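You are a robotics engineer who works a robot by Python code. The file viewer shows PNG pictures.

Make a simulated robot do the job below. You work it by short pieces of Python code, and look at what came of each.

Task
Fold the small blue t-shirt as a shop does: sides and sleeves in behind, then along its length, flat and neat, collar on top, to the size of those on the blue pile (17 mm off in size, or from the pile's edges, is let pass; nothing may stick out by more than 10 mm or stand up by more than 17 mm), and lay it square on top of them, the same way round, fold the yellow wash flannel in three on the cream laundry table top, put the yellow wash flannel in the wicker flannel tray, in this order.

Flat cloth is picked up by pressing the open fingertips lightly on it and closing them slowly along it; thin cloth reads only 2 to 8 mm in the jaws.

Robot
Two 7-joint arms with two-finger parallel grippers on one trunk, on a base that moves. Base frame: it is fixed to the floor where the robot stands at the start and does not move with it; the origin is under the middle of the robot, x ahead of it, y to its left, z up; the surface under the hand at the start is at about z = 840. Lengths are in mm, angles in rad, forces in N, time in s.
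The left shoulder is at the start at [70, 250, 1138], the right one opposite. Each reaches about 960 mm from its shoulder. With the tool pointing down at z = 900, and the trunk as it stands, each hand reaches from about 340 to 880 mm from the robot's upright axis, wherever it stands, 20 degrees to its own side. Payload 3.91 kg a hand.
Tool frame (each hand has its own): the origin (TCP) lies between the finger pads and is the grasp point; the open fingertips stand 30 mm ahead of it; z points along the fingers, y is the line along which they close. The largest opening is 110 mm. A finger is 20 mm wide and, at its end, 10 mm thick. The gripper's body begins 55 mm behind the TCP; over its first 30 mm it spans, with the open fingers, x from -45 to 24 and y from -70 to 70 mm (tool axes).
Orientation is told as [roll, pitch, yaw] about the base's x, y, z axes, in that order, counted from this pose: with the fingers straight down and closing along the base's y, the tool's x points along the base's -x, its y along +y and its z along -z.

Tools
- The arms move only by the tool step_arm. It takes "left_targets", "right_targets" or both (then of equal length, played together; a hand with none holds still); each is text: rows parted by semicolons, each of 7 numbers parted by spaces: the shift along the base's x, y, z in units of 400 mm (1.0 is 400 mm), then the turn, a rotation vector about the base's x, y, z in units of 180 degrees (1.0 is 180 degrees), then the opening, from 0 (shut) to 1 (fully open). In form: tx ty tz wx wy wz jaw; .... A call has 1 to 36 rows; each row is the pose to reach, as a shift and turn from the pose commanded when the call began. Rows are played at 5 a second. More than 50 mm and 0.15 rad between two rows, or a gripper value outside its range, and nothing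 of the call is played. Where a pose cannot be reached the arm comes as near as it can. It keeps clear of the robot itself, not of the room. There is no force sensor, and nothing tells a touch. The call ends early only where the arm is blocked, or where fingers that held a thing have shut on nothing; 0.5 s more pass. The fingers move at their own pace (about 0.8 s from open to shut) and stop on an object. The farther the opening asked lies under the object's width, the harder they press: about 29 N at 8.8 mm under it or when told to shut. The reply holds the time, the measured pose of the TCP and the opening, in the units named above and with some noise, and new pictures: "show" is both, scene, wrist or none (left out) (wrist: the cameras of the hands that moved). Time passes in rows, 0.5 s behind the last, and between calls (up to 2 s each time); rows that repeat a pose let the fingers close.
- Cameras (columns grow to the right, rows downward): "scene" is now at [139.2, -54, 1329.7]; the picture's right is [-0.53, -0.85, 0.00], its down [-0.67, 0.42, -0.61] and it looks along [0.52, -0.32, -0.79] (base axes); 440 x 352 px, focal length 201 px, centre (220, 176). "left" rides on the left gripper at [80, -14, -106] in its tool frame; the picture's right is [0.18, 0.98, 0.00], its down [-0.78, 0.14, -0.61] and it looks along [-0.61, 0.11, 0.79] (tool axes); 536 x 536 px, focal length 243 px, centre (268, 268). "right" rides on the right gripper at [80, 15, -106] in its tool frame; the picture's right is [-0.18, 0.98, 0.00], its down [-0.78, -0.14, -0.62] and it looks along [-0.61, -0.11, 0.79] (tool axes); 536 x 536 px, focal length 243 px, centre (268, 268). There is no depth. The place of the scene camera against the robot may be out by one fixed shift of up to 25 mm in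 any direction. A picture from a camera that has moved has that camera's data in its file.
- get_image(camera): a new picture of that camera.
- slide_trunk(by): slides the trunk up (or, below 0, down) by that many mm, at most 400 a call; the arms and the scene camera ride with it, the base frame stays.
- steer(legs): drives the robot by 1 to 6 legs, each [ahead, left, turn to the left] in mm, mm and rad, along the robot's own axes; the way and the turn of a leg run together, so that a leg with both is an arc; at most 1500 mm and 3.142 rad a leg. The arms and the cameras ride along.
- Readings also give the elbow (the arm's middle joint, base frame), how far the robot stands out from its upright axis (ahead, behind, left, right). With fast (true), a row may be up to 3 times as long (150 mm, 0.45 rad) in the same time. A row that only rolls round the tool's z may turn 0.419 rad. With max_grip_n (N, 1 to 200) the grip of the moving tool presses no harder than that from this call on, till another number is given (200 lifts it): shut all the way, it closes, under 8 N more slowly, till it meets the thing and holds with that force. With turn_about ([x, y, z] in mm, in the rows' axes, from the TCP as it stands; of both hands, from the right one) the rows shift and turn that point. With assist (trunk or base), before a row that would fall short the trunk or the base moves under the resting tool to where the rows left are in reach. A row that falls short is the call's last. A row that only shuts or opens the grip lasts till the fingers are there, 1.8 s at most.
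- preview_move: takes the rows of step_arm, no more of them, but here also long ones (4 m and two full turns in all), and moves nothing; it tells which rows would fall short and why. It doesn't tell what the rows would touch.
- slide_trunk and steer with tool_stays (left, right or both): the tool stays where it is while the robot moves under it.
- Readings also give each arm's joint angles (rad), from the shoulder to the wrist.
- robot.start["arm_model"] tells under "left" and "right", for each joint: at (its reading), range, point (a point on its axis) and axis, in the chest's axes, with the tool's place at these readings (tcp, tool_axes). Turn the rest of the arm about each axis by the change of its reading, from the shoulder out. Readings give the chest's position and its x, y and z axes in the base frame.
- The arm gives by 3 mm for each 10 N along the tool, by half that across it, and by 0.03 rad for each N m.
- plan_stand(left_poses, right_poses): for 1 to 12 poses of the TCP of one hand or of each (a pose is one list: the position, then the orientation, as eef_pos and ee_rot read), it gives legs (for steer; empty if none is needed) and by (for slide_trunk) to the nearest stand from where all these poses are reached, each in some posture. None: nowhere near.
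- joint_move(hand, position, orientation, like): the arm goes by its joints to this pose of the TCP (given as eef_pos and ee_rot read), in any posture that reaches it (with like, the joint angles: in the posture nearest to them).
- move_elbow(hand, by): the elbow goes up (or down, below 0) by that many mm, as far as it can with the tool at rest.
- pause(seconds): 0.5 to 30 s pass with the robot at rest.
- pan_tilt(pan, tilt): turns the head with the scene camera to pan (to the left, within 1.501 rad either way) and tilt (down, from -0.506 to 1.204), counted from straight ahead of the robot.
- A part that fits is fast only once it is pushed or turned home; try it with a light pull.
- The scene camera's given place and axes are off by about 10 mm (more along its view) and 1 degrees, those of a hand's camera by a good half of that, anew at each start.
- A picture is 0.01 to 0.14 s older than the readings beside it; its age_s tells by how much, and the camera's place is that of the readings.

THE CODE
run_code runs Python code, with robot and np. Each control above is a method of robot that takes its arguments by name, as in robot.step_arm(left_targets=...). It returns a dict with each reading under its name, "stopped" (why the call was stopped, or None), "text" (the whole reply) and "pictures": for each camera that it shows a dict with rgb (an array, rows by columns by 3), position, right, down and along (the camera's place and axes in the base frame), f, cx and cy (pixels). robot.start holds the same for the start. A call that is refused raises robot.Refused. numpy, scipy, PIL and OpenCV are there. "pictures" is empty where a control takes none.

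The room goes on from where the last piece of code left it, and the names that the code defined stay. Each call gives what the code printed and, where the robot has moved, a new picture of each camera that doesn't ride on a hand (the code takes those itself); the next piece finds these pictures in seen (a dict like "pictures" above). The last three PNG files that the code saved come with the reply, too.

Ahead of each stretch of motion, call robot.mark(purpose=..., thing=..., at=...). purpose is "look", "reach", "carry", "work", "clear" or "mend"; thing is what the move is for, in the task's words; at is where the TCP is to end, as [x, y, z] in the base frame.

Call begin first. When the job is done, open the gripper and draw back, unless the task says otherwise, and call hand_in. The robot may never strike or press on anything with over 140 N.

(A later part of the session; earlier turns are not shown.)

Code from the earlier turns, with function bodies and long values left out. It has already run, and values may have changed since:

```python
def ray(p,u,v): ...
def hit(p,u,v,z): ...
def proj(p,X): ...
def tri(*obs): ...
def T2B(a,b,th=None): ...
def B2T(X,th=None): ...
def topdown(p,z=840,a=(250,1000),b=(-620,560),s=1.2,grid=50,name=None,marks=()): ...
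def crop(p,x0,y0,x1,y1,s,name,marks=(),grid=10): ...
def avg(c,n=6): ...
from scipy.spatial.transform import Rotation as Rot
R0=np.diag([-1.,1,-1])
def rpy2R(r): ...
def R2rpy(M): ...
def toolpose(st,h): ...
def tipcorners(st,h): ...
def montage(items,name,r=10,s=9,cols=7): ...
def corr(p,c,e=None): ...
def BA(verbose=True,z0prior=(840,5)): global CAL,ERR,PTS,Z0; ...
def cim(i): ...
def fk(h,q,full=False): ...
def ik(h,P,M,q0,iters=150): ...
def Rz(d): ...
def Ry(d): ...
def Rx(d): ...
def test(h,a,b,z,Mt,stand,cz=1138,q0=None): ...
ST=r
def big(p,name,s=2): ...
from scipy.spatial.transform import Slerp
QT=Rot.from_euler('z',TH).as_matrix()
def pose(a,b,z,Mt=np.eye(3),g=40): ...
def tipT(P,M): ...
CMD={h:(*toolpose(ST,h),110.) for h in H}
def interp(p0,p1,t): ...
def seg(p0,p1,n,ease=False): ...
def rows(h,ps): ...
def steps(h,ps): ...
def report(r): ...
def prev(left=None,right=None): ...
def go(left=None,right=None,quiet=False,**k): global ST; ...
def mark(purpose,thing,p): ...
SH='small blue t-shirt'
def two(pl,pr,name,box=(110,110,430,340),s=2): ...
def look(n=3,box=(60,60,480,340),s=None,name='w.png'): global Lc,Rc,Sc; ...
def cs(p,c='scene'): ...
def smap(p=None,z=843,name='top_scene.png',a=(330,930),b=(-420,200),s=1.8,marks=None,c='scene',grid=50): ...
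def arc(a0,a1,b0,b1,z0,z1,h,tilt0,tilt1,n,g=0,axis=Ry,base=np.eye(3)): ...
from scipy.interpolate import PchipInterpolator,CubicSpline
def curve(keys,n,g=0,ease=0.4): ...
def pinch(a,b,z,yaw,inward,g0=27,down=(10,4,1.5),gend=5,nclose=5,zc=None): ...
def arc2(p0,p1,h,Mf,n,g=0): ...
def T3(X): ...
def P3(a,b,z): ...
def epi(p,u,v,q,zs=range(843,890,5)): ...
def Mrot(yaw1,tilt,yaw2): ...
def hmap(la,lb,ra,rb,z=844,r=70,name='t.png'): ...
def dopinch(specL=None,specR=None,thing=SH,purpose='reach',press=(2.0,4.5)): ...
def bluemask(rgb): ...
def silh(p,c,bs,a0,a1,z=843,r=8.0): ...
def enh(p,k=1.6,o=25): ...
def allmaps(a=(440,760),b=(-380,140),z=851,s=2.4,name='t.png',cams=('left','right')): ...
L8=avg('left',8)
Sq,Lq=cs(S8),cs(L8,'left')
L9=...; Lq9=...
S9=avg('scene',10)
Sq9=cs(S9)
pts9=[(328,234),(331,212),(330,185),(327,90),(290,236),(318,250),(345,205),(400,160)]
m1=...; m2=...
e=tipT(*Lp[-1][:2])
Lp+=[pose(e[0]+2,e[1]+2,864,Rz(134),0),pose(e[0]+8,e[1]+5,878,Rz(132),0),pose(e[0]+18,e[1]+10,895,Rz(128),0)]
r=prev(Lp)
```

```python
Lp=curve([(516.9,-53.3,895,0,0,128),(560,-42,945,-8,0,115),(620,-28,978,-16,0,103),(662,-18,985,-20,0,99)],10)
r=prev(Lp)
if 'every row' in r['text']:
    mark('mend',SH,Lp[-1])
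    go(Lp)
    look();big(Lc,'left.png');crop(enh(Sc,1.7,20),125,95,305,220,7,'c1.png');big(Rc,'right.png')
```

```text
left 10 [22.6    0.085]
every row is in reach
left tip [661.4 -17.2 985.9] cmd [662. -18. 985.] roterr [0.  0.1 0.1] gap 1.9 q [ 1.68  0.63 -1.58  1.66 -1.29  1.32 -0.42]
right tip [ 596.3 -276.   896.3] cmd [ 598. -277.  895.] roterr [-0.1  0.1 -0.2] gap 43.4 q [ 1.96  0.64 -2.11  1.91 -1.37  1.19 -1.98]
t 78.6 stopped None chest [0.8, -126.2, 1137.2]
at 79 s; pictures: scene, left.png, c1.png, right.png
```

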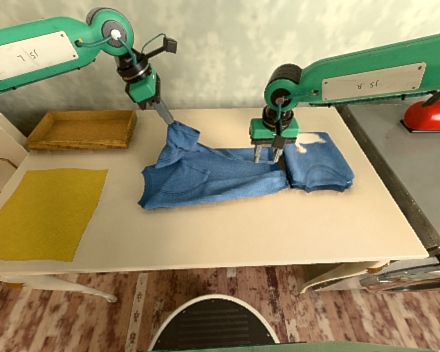

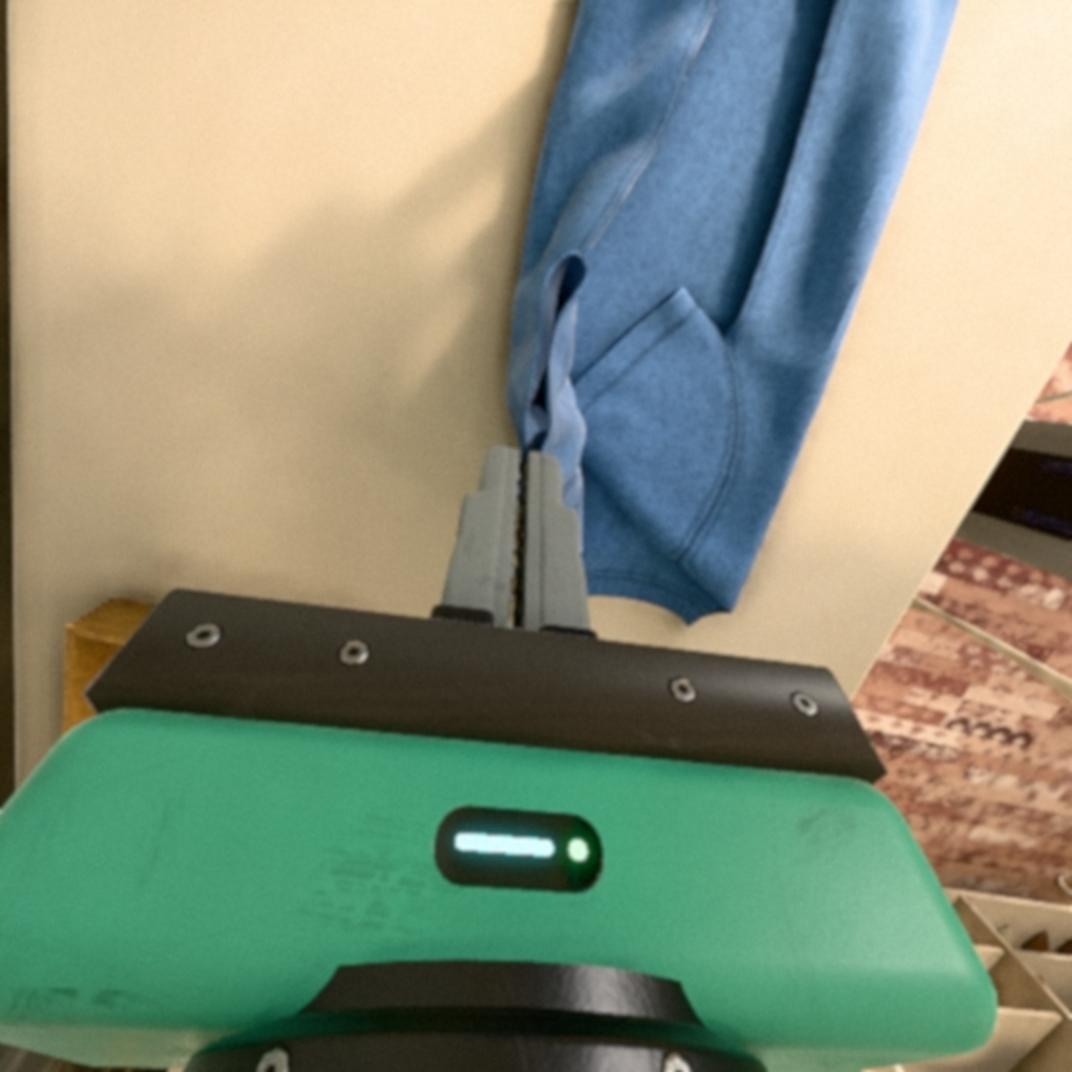

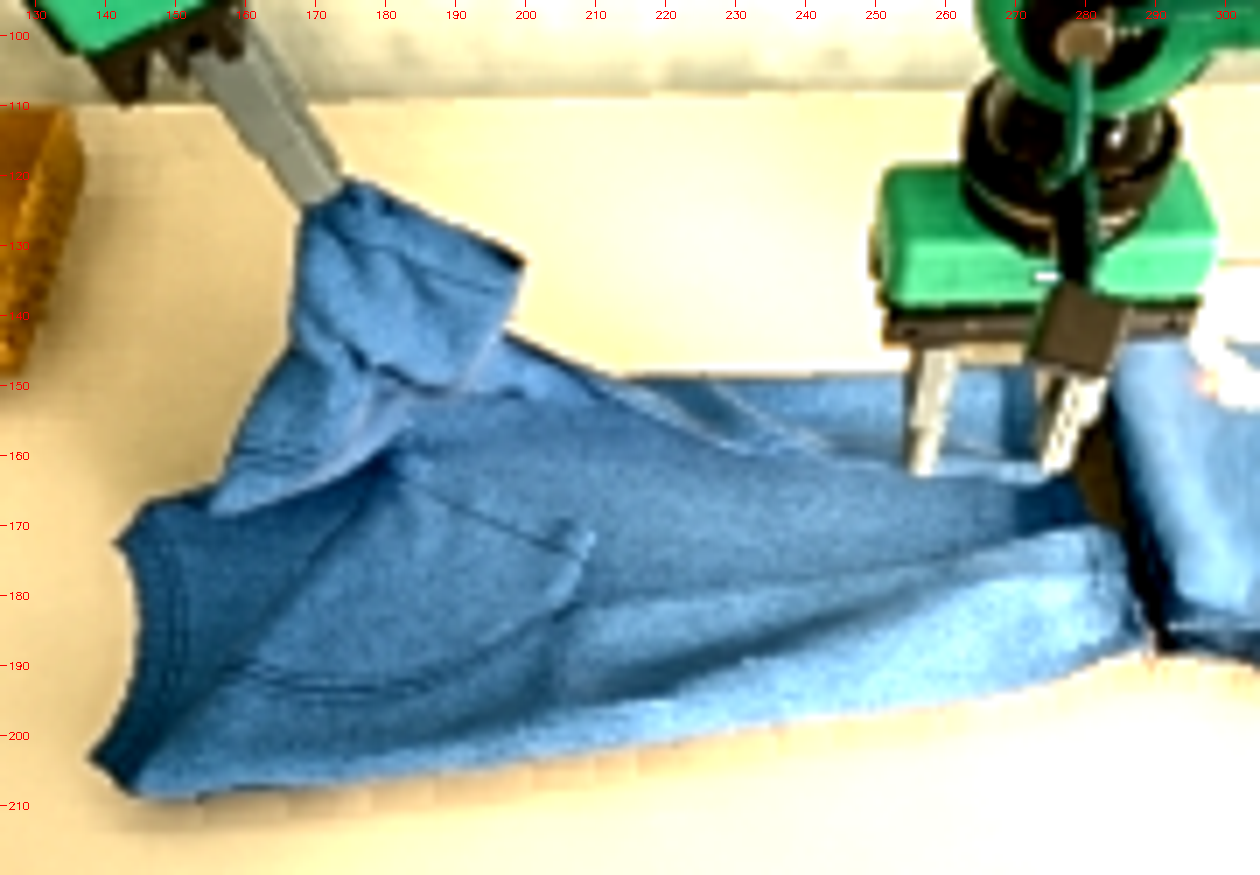

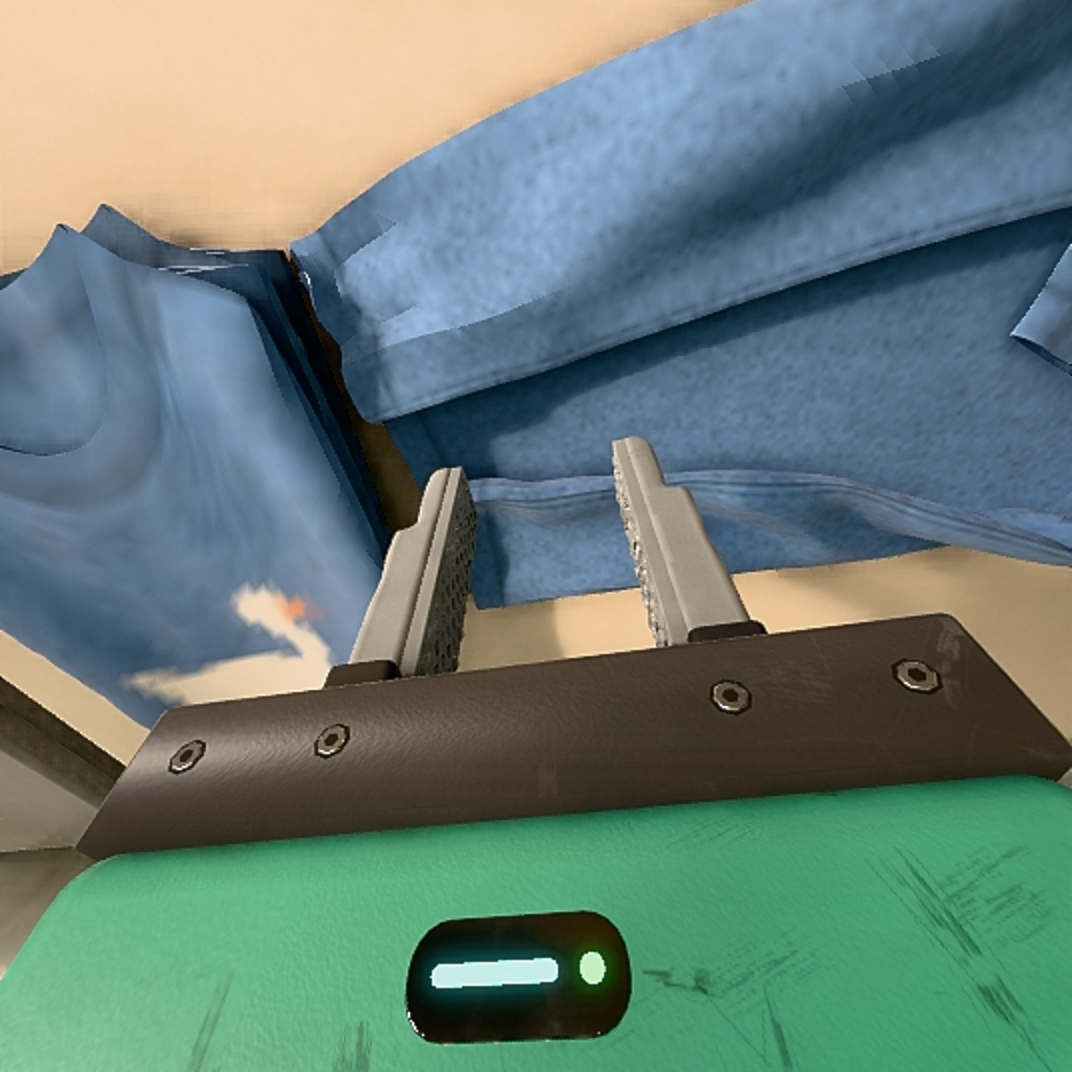

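```python
Lp=curve([(662,-18,985,-20,0,99),(700,-15,988,-20,0,96),(745,-12,972,-18,0,92)],6)
r=prev(Lp)
if 'every row' in r['text']:
    mark('mend',SH,Lp[-1])
    go(Lp)
    look();big(Lc,'left.png');crop(enh(Sc,1.7,20),125,95,305,220,7,'c1.png');smap(marks=[],z=845)
```

```text
left 6 [16.822  0.026]
every row is in reach
left tip [743.9 -11.5 972.3] cmd [745. -12. 972.] roterr [0.2 0.2 0. ] gap 1.8 q [ 1.65  0.49 -1.57  1.33 -1.3   1.39 -0.73]
right tip [ 596.3 -276.3  896.2] cmd [ 598. -277.  895.] roterr [-0.1  0.1 -0.2] gap 43.4 q [ 1.96  0.64 -2.11  1.91 -1.37  1.19 -1.98]
t 80.8 stopped None chest [0.9, -126.7, 1137.2]
at 81 s; pictures: scene, left.png, c1.png, top_scene.png
```

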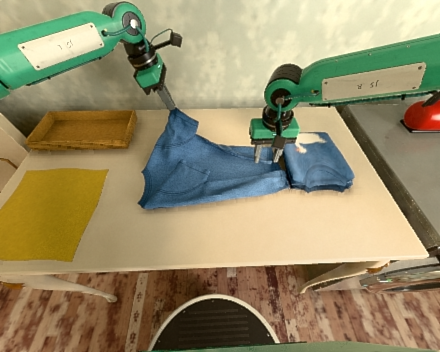

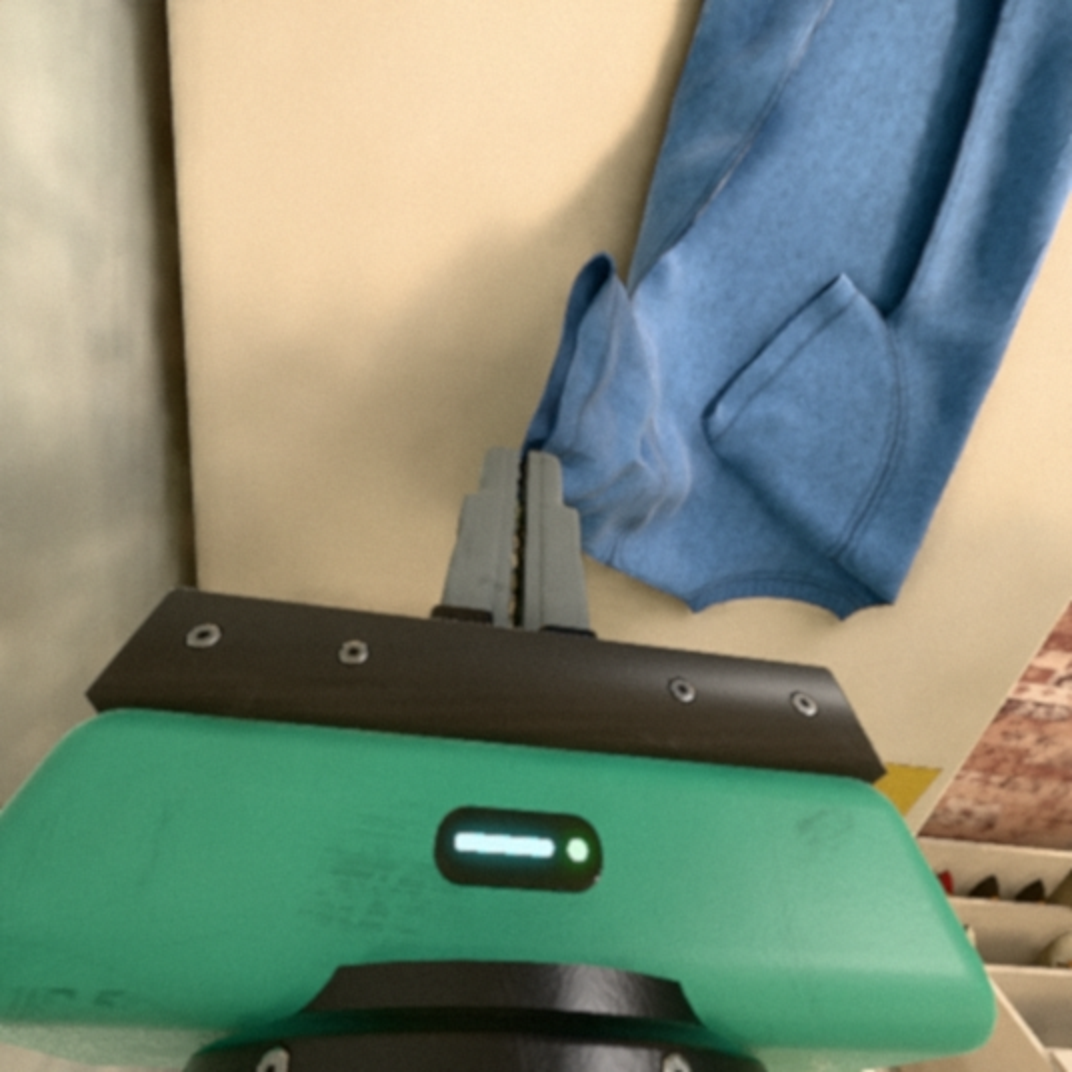

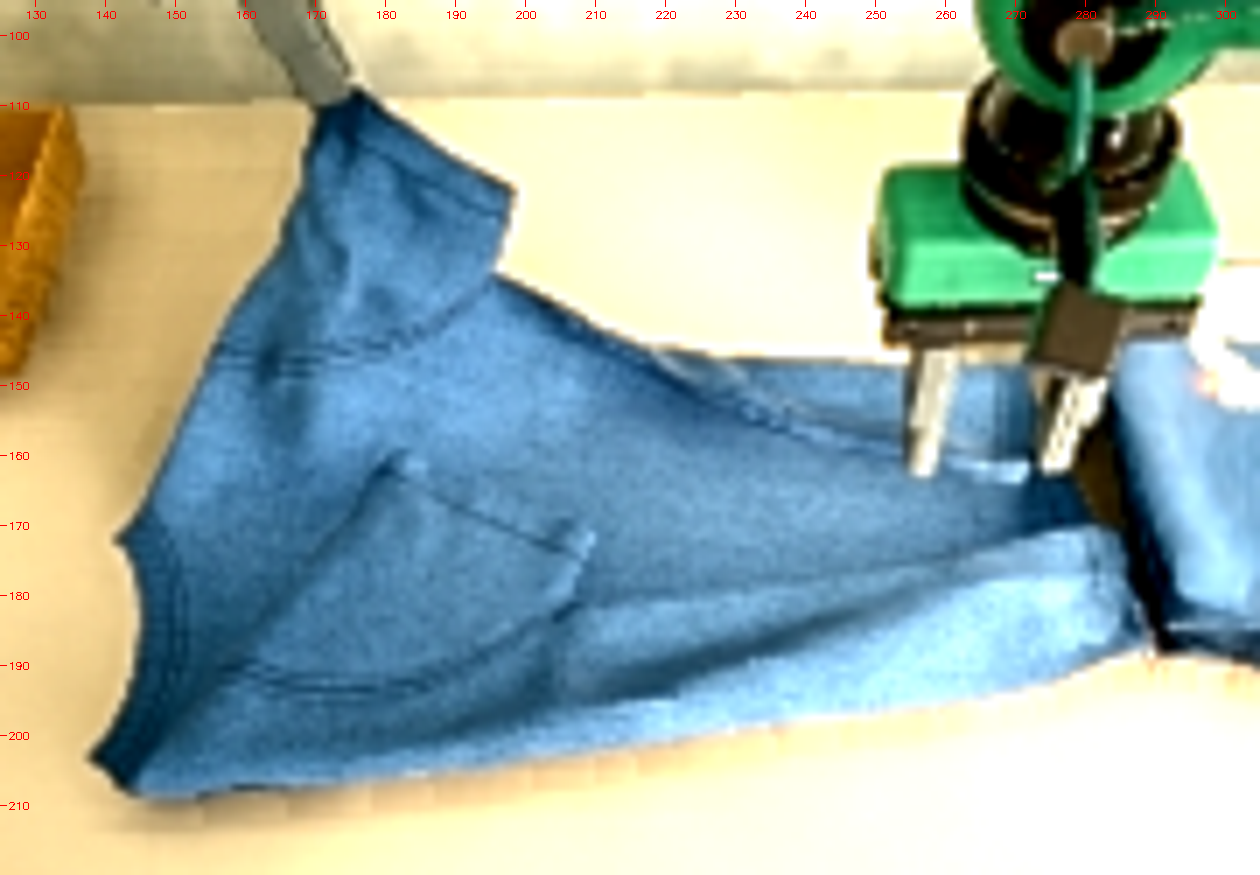

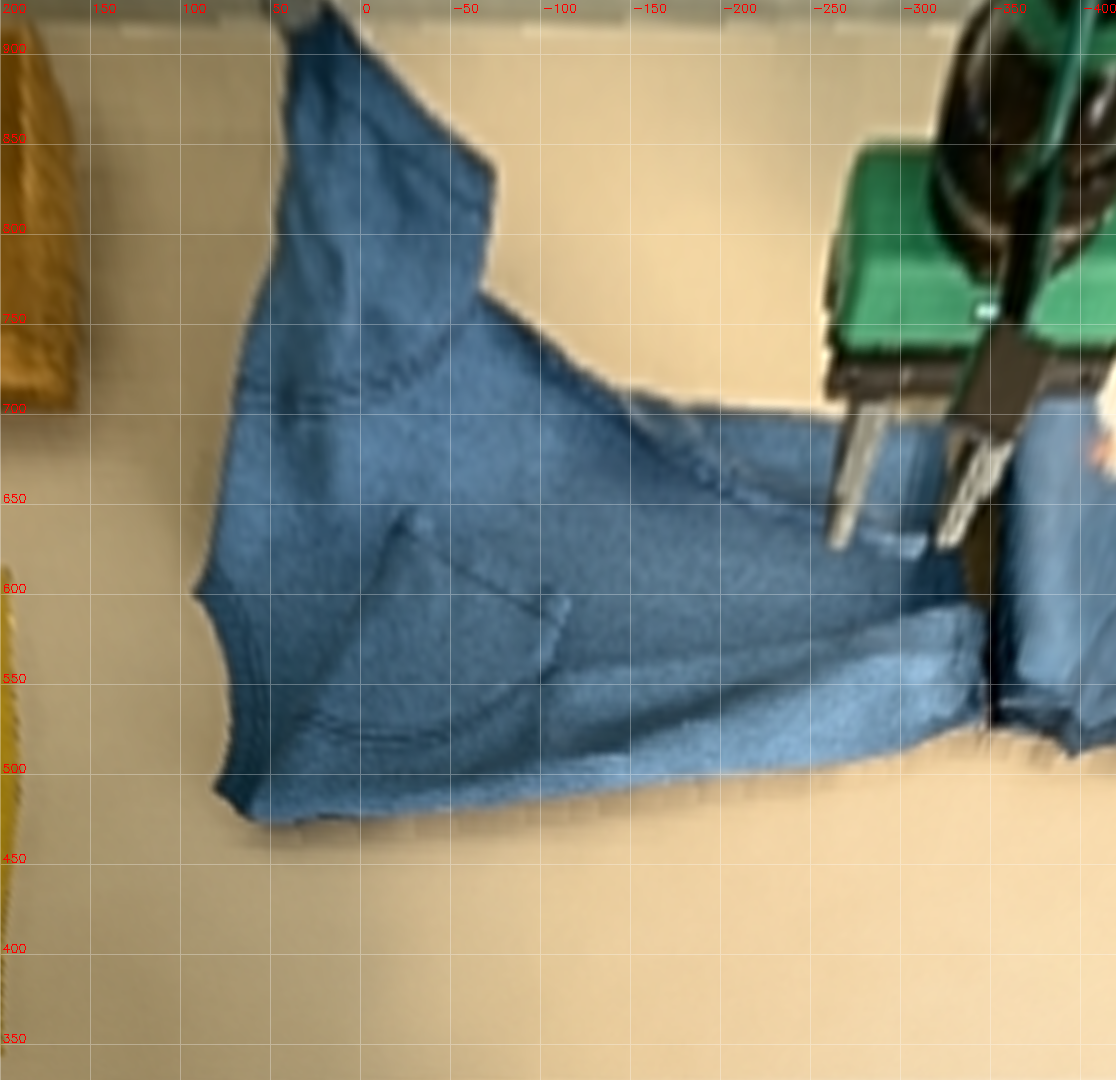

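```python
def curveM(keys,n,g=0,ease=0.4):
    "keys: list of ((a,b,z),Mt); splined position, slerped rotation"
    K=np.array([k[0] for k in keys],float);Rs=Rot.from_matrix(np.array([k[1] for k in keys]))
    ang=np.degrees((Rs[1:]*Rs[:-1].inv()).magnitude())
    d=np.r_[0,np.cumsum(np.linalg.norm(np.diff(K,axis=0),axis=1)+1.5*ang+1e-3)];d/=d[-1]
    f=PchipInterpolator(d,K,axis=0);sl=Slerp(d,Rs)
    s=np.arange(1,n+1)/n;s=np.clip((1-ease)*s+ease*(1-np.cos(np.pi*s))/2,0,1)
    gs=np.interp(s,d,[k[2] if len(k)>2 else g for k in keys])
    return [pose(*p,M,gg) for p,M,gg in zip(f(s),sl(s).as_matrix(),gs)]
def now(h):
    P,M,g=CMD[h];return (tipT(P,M),QT.T@M@R0.T,g)
ML=Rz(32)@Ry(-45)@Rz(90)
Lp=curveM([now('left'),((690,-17,972),Rx(-18)@Ry(-10)@Rz(97)),((632,-22,945),Rx(-10)@Ry(-25)@Rz(105)),((588,-25,903),Rz(24)@Ry(-38)@Rz(90)),((562,-26,869),ML)],15)
r=prev(Lp)
if 'every row' in r['text']:
    mark('mend',SH,Lp[-1])
    go(Lp)
    look();big(Lc,'left.png');smap(marks=[],z=845)
    print(silh(Lc,'left',[70,50,30,0,-30,-60,-90,-120,-150],720,600))
    print(silh(Sc,'scene',[-60,-80,-120,-150,-180,-200,-280],720,600))
    print(silh(Sc,'scene',[50,30,0,-60,-100,-150,-200,-250,-280,-310],440,600))
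```

```text
left 15 [21.119  0.117]
every row is in reach
left tip [560.4 -26.4 870.7] cmd [562. -26. 869.] roterr [ 0.  -0.1  0.2] gap 1.8 q [ 1.69  0.24 -2.02  2.12 -2.19  1.78  0.92]
right tip [ 596.4 -276.9  896.5] cmd [ 598. -277.  895.] roterr [-0.1  0.1 -0.2] gap 43.4 q [ 1.95  0.64 -2.12  1.91 -1.37  1.19 -1.98]
t 84.4 stopped None chest [-0.3, -127.0, 1139.8]
[(70, 670.0, 659.6), (50, 676.8, 665.7), (30, 678.8, 667.5), (0, 687.2, 675.2), (-30, 696.5, 683.6), (-60, 707.5, 693.5)]
[(-60, 699.2, 690.0), (-80, 706.2, 696.8), (-120, 712.5, 702.9), (-150, 710.2, 700.7), (-180, 705.5, 696.1), (-200, 704.8, 695.4), (-280, 665.8, 657.3)]
[(50, 472.8, 470.6), (30, 474.0, 471.9), (0, 475.8, 473.6), (-60, 500.8, 498.5), (-100, 479.0, 476.8), (-150, 493.0, 490.8), (-200, 500.0, 497.8), (-250, 505.2, 503.0), (-280, 509.5, 507.2), (-310, 517.8, 515.4)]
at 85 s; pictures: scene, w.png, left.png, top_scene.png
```

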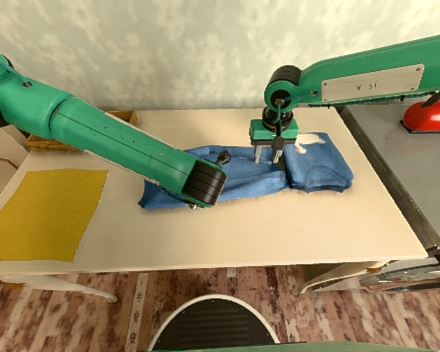

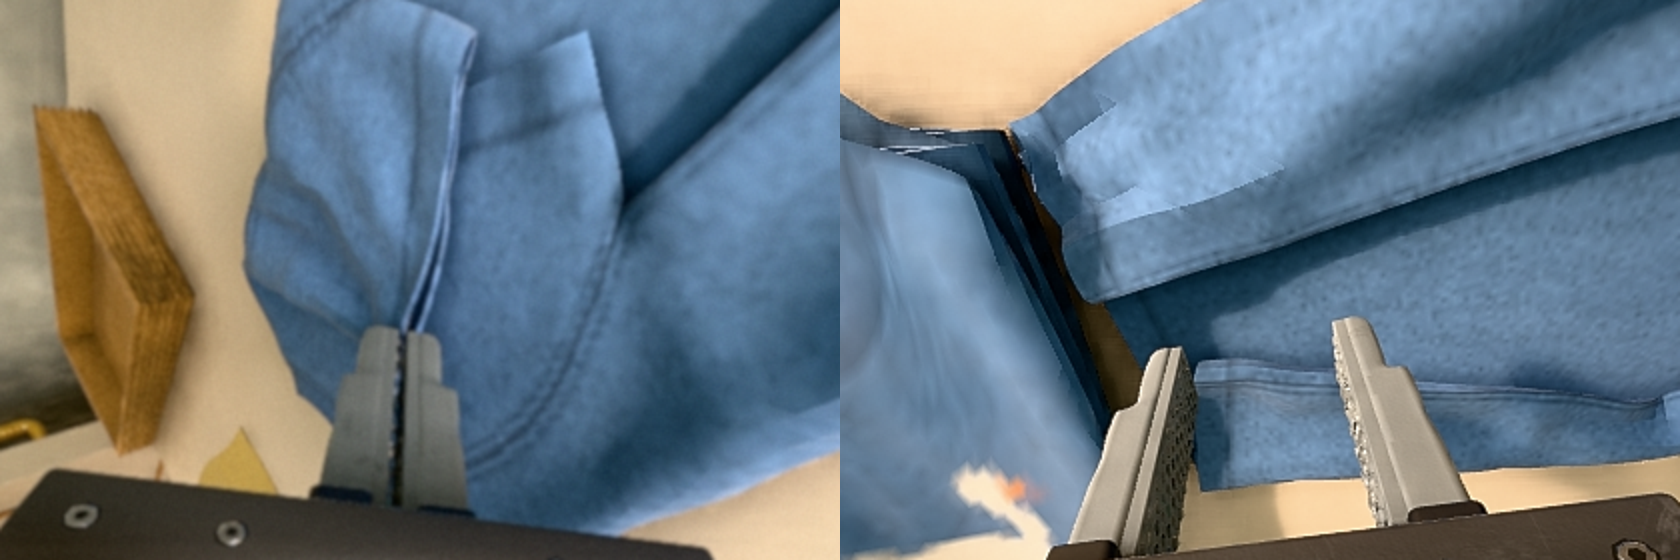

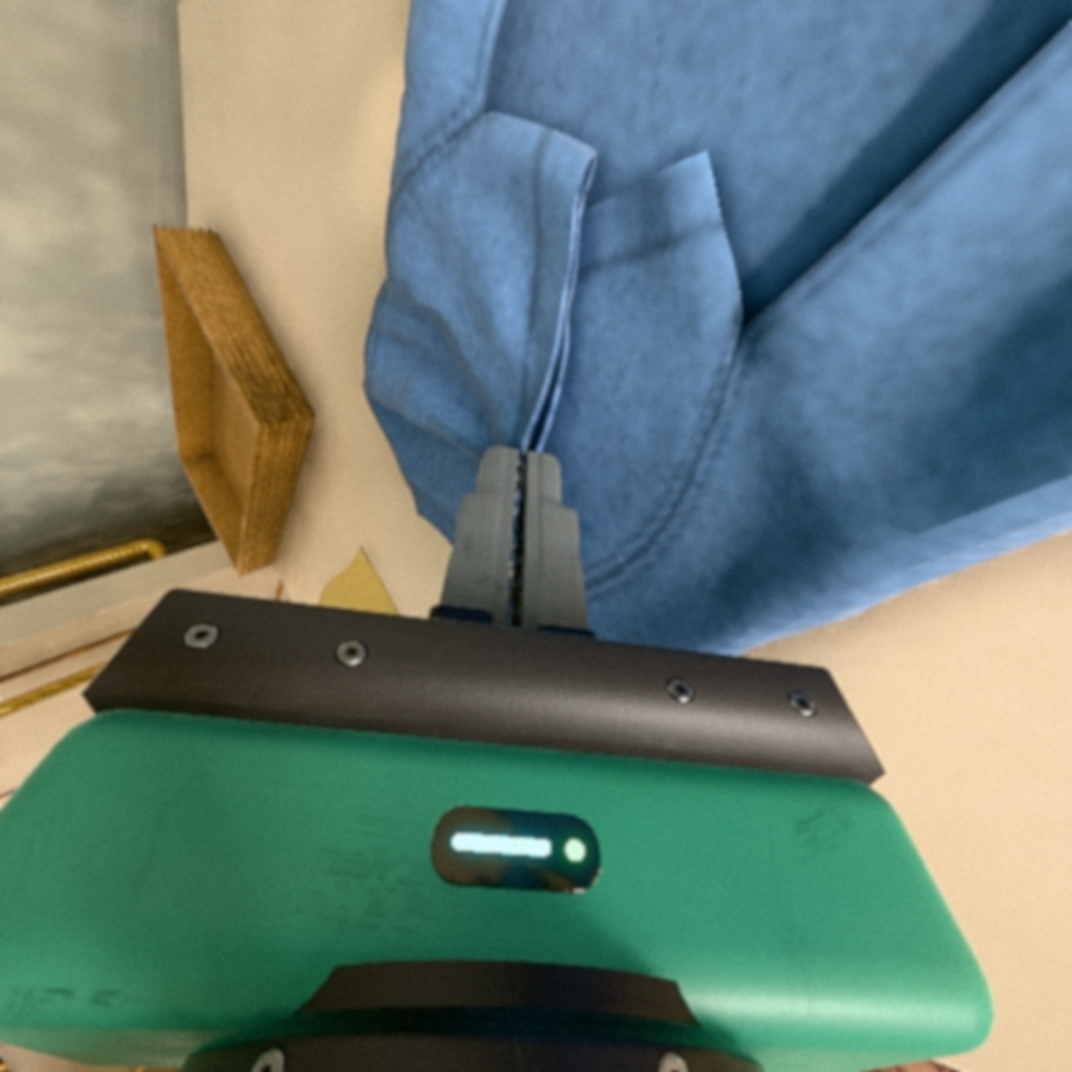

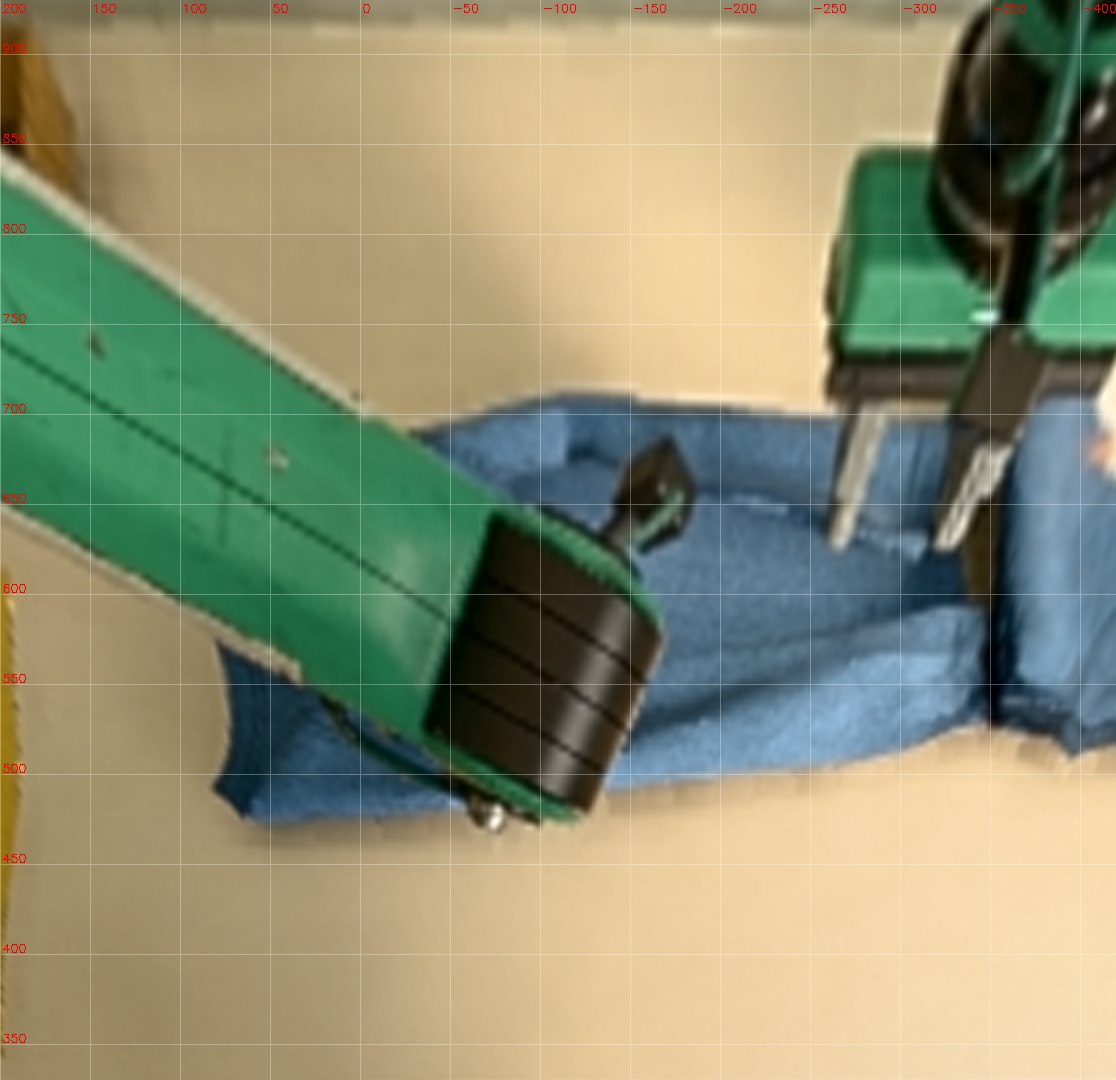

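```python
Lp=seg(CMD['left'],pose(520,-16,872,ML,0),5)
r=prev(Lp)
def farnear():
    print('L far',silh(Lc,'left',[70,50,30,0,-30,-60,-90,-120,-150],720,600))
    print('S far',silh(Sc,'scene',[30,0,-30,-60,-80,-120,-150,-180,-200,-240],740,600))
    print('S near',silh(Sc,'scene',[50,30,0,-60,-100,-150,-200,-250,-280,-310],440,600))
if 'every row' in r['text']:
    mark('mend',SH,Lp[-1])
    go(Lp)
    look();big(Lc,'left.png');smap(marks=[],z=845);farnear()
```

```text
left 5 [8.656 0.   ]
every row is in reach
left tip [519.1 -16.1 873.1] cmd [520. -16. 872.] roterr [ 0.1 -0.   0.2] gap 1.8 q [ 1.74  0.22 -2.05  2.24 -2.13  1.8   1.04]
right tip [ 596.5 -276.6  896.4] cmd [ 598. -277.  895.] roterr [-0.1  0.1 -0.2] gap 43.4 q [ 1.96  0.64 -2.11  1.91 -1.37  1.19 -1.98]
t 86.0 stopped None chest [0.2, -127.0, 1136.7]
L far [(70, 659.5, 646.5), (50, 658.5, 645.6), (30, 657.5, 644.7), (0, 667.8, 654.0), (-30, 675.0, 660.5)]
S far [(30, 658.0, 649.7), (0, 662.5, 654.1), (-30, 669.0, 660.4), (-60, 672.8, 664.1), (-80, 674.8, 666.0), (-120, 676.0, 667.2), (-150, 684.8, 675.8), (-180, 696.2, 687.0), (-200, 702.0, 692.6), (-240, 703.0, 693.6)]
S near [(50, 473.0, 470.9), (30, 473.0, 470.9), (0, 455.8, 453.7), (-100, 551.2, 548.8), (-150, 506.8, 504.5), (-200, 500.0, 497.7), (-250, 505.0, 502.7), (-280, 509.8, 507.5), (-310, 517.5, 515.2)]
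at 86 s; pictures: scene, w.png, left.png, top_scene.png
```

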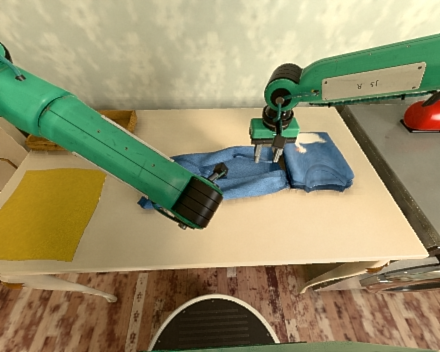

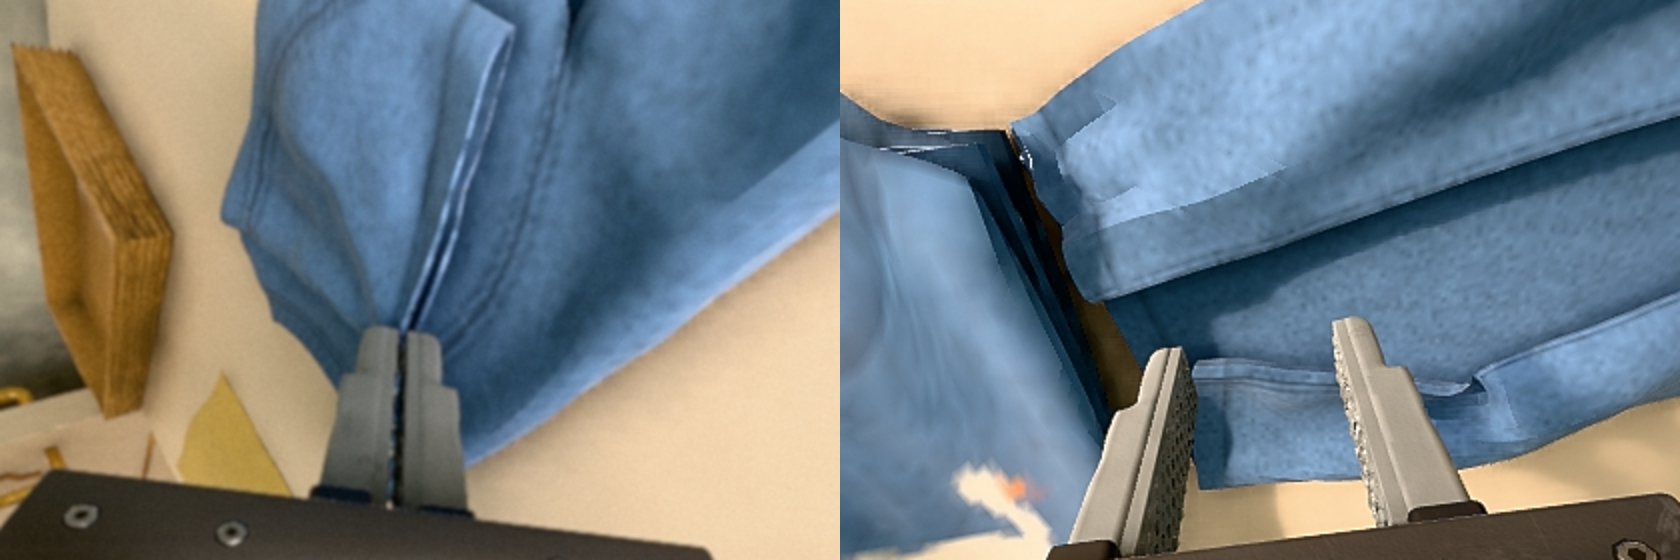

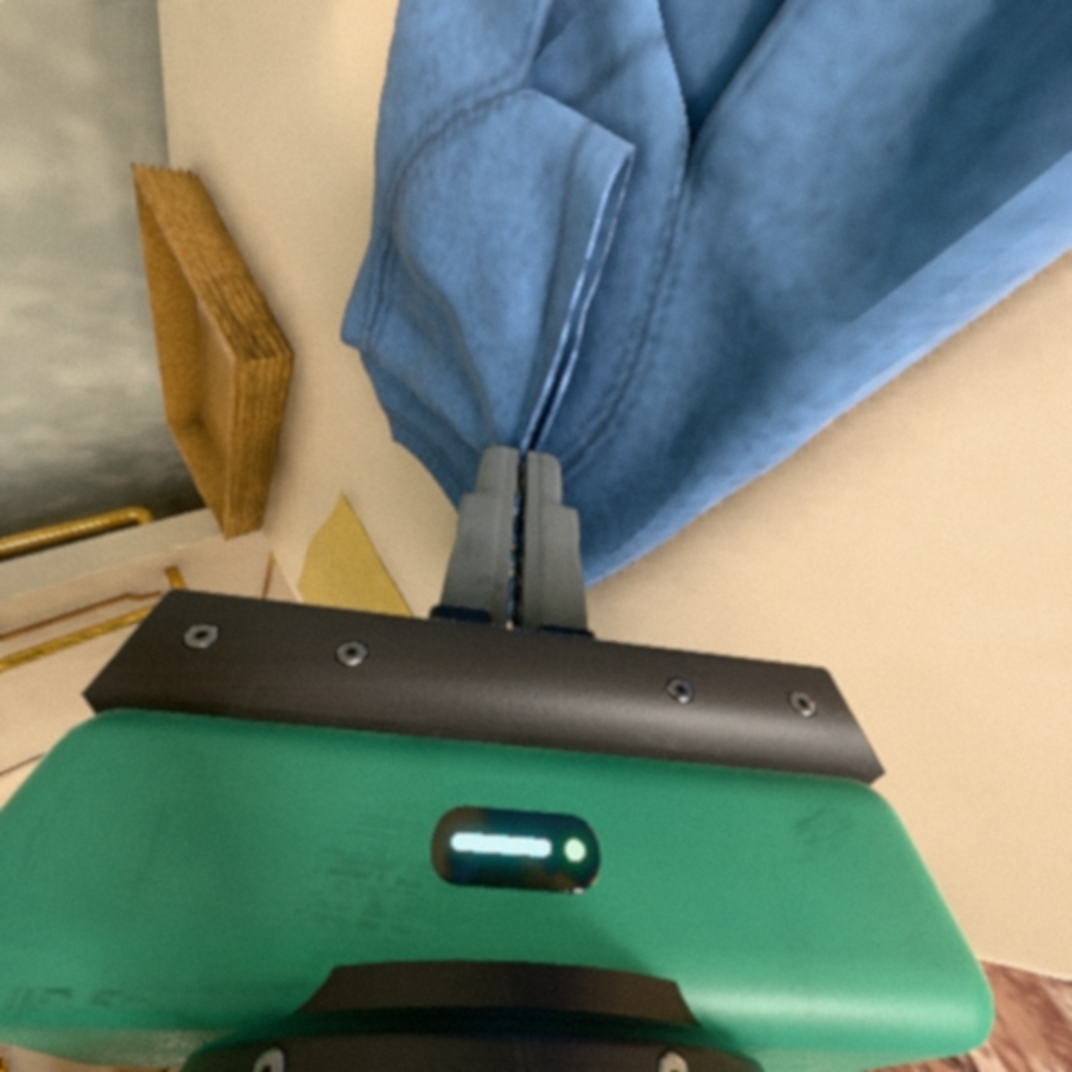

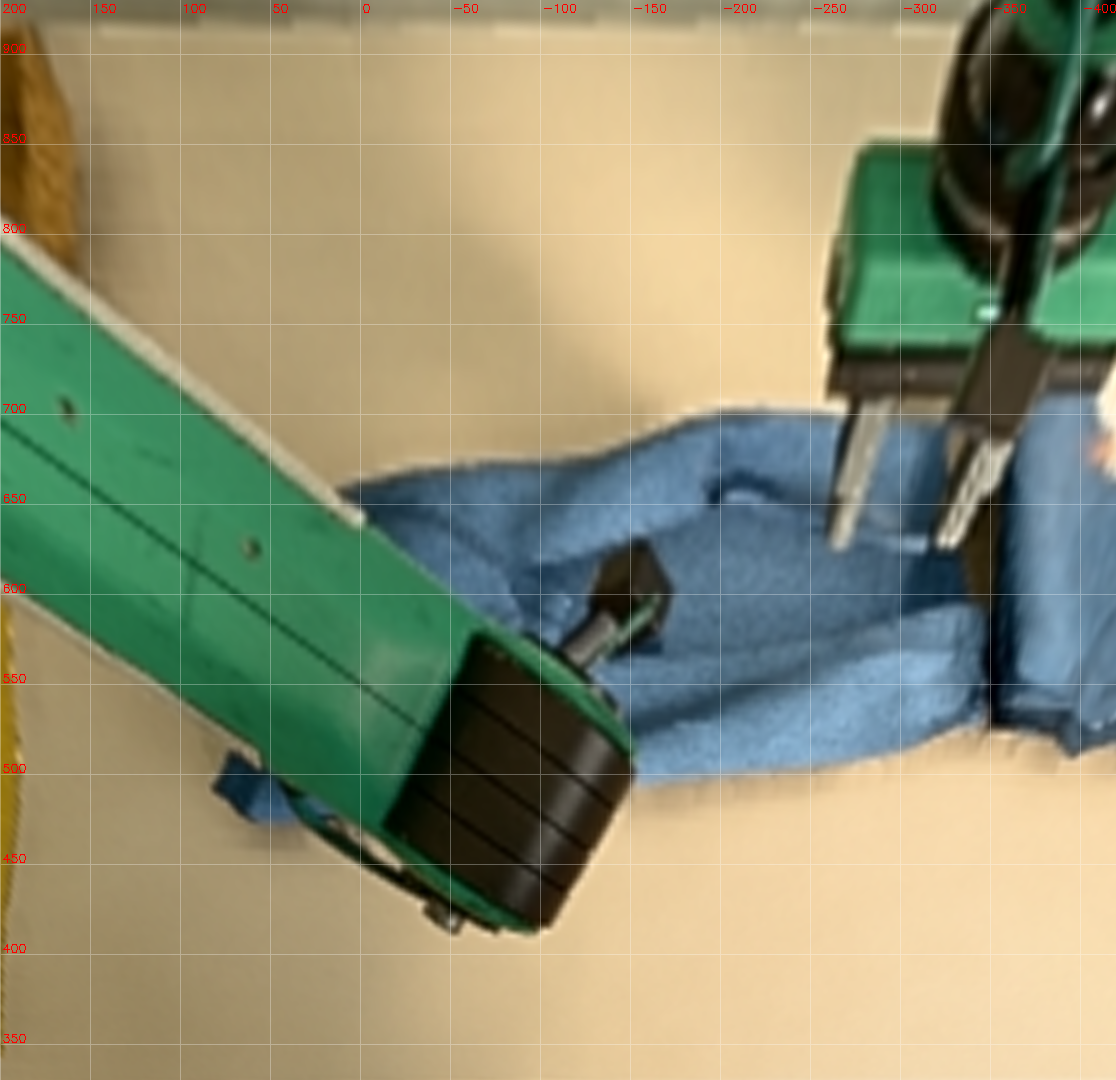

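```python
look()
report(ST)
big(Rc,'right.png')
topdown(cs(Rc,'right'),z=851,a=(480,730),b=(-370,-70),s=4,grid=20,name='t.png')
crop(enh(avg('scene',8),1.7,20),165,130,305,210,10,'c1.png')
print(silh(Rc,'right',[-100,-120,-150,-180,-200,-220,-260,-280,-300],740,640))
```

```text
left tip [519.1 -16.1 873.1] cmd [520. -16. 872.] roterr [ 0.1 -0.   0.2] gap 1.8 q [ 1.74  0.22 -2.05  2.24 -2.13  1.8   1.04]
right tip [ 596.5 -276.6  896.4] cmd [ 598. -277.  895.] roterr [-0.1  0.1 -0.2] gap 43.4 q [ 1.96  0.64 -2.11  1.91 -1.37  1.19 -1.98]
t 86.0 stopped None chest [0.2, -127.0, 1136.7]
[(-100, 680.5, 672.4), (-120, 683.8, 675.5), (-150, 697.8, 688.6), (-180, 707.0, 697.2), (-200, 697.8, 688.6), (-220, 644.2, 638.4), (-260, 704.2, 694.7), (-280, 700.8, 691.4), (-300, 699.8, 690.5)]
at 86 s; pictures: right.png, t.png, c1.png
```

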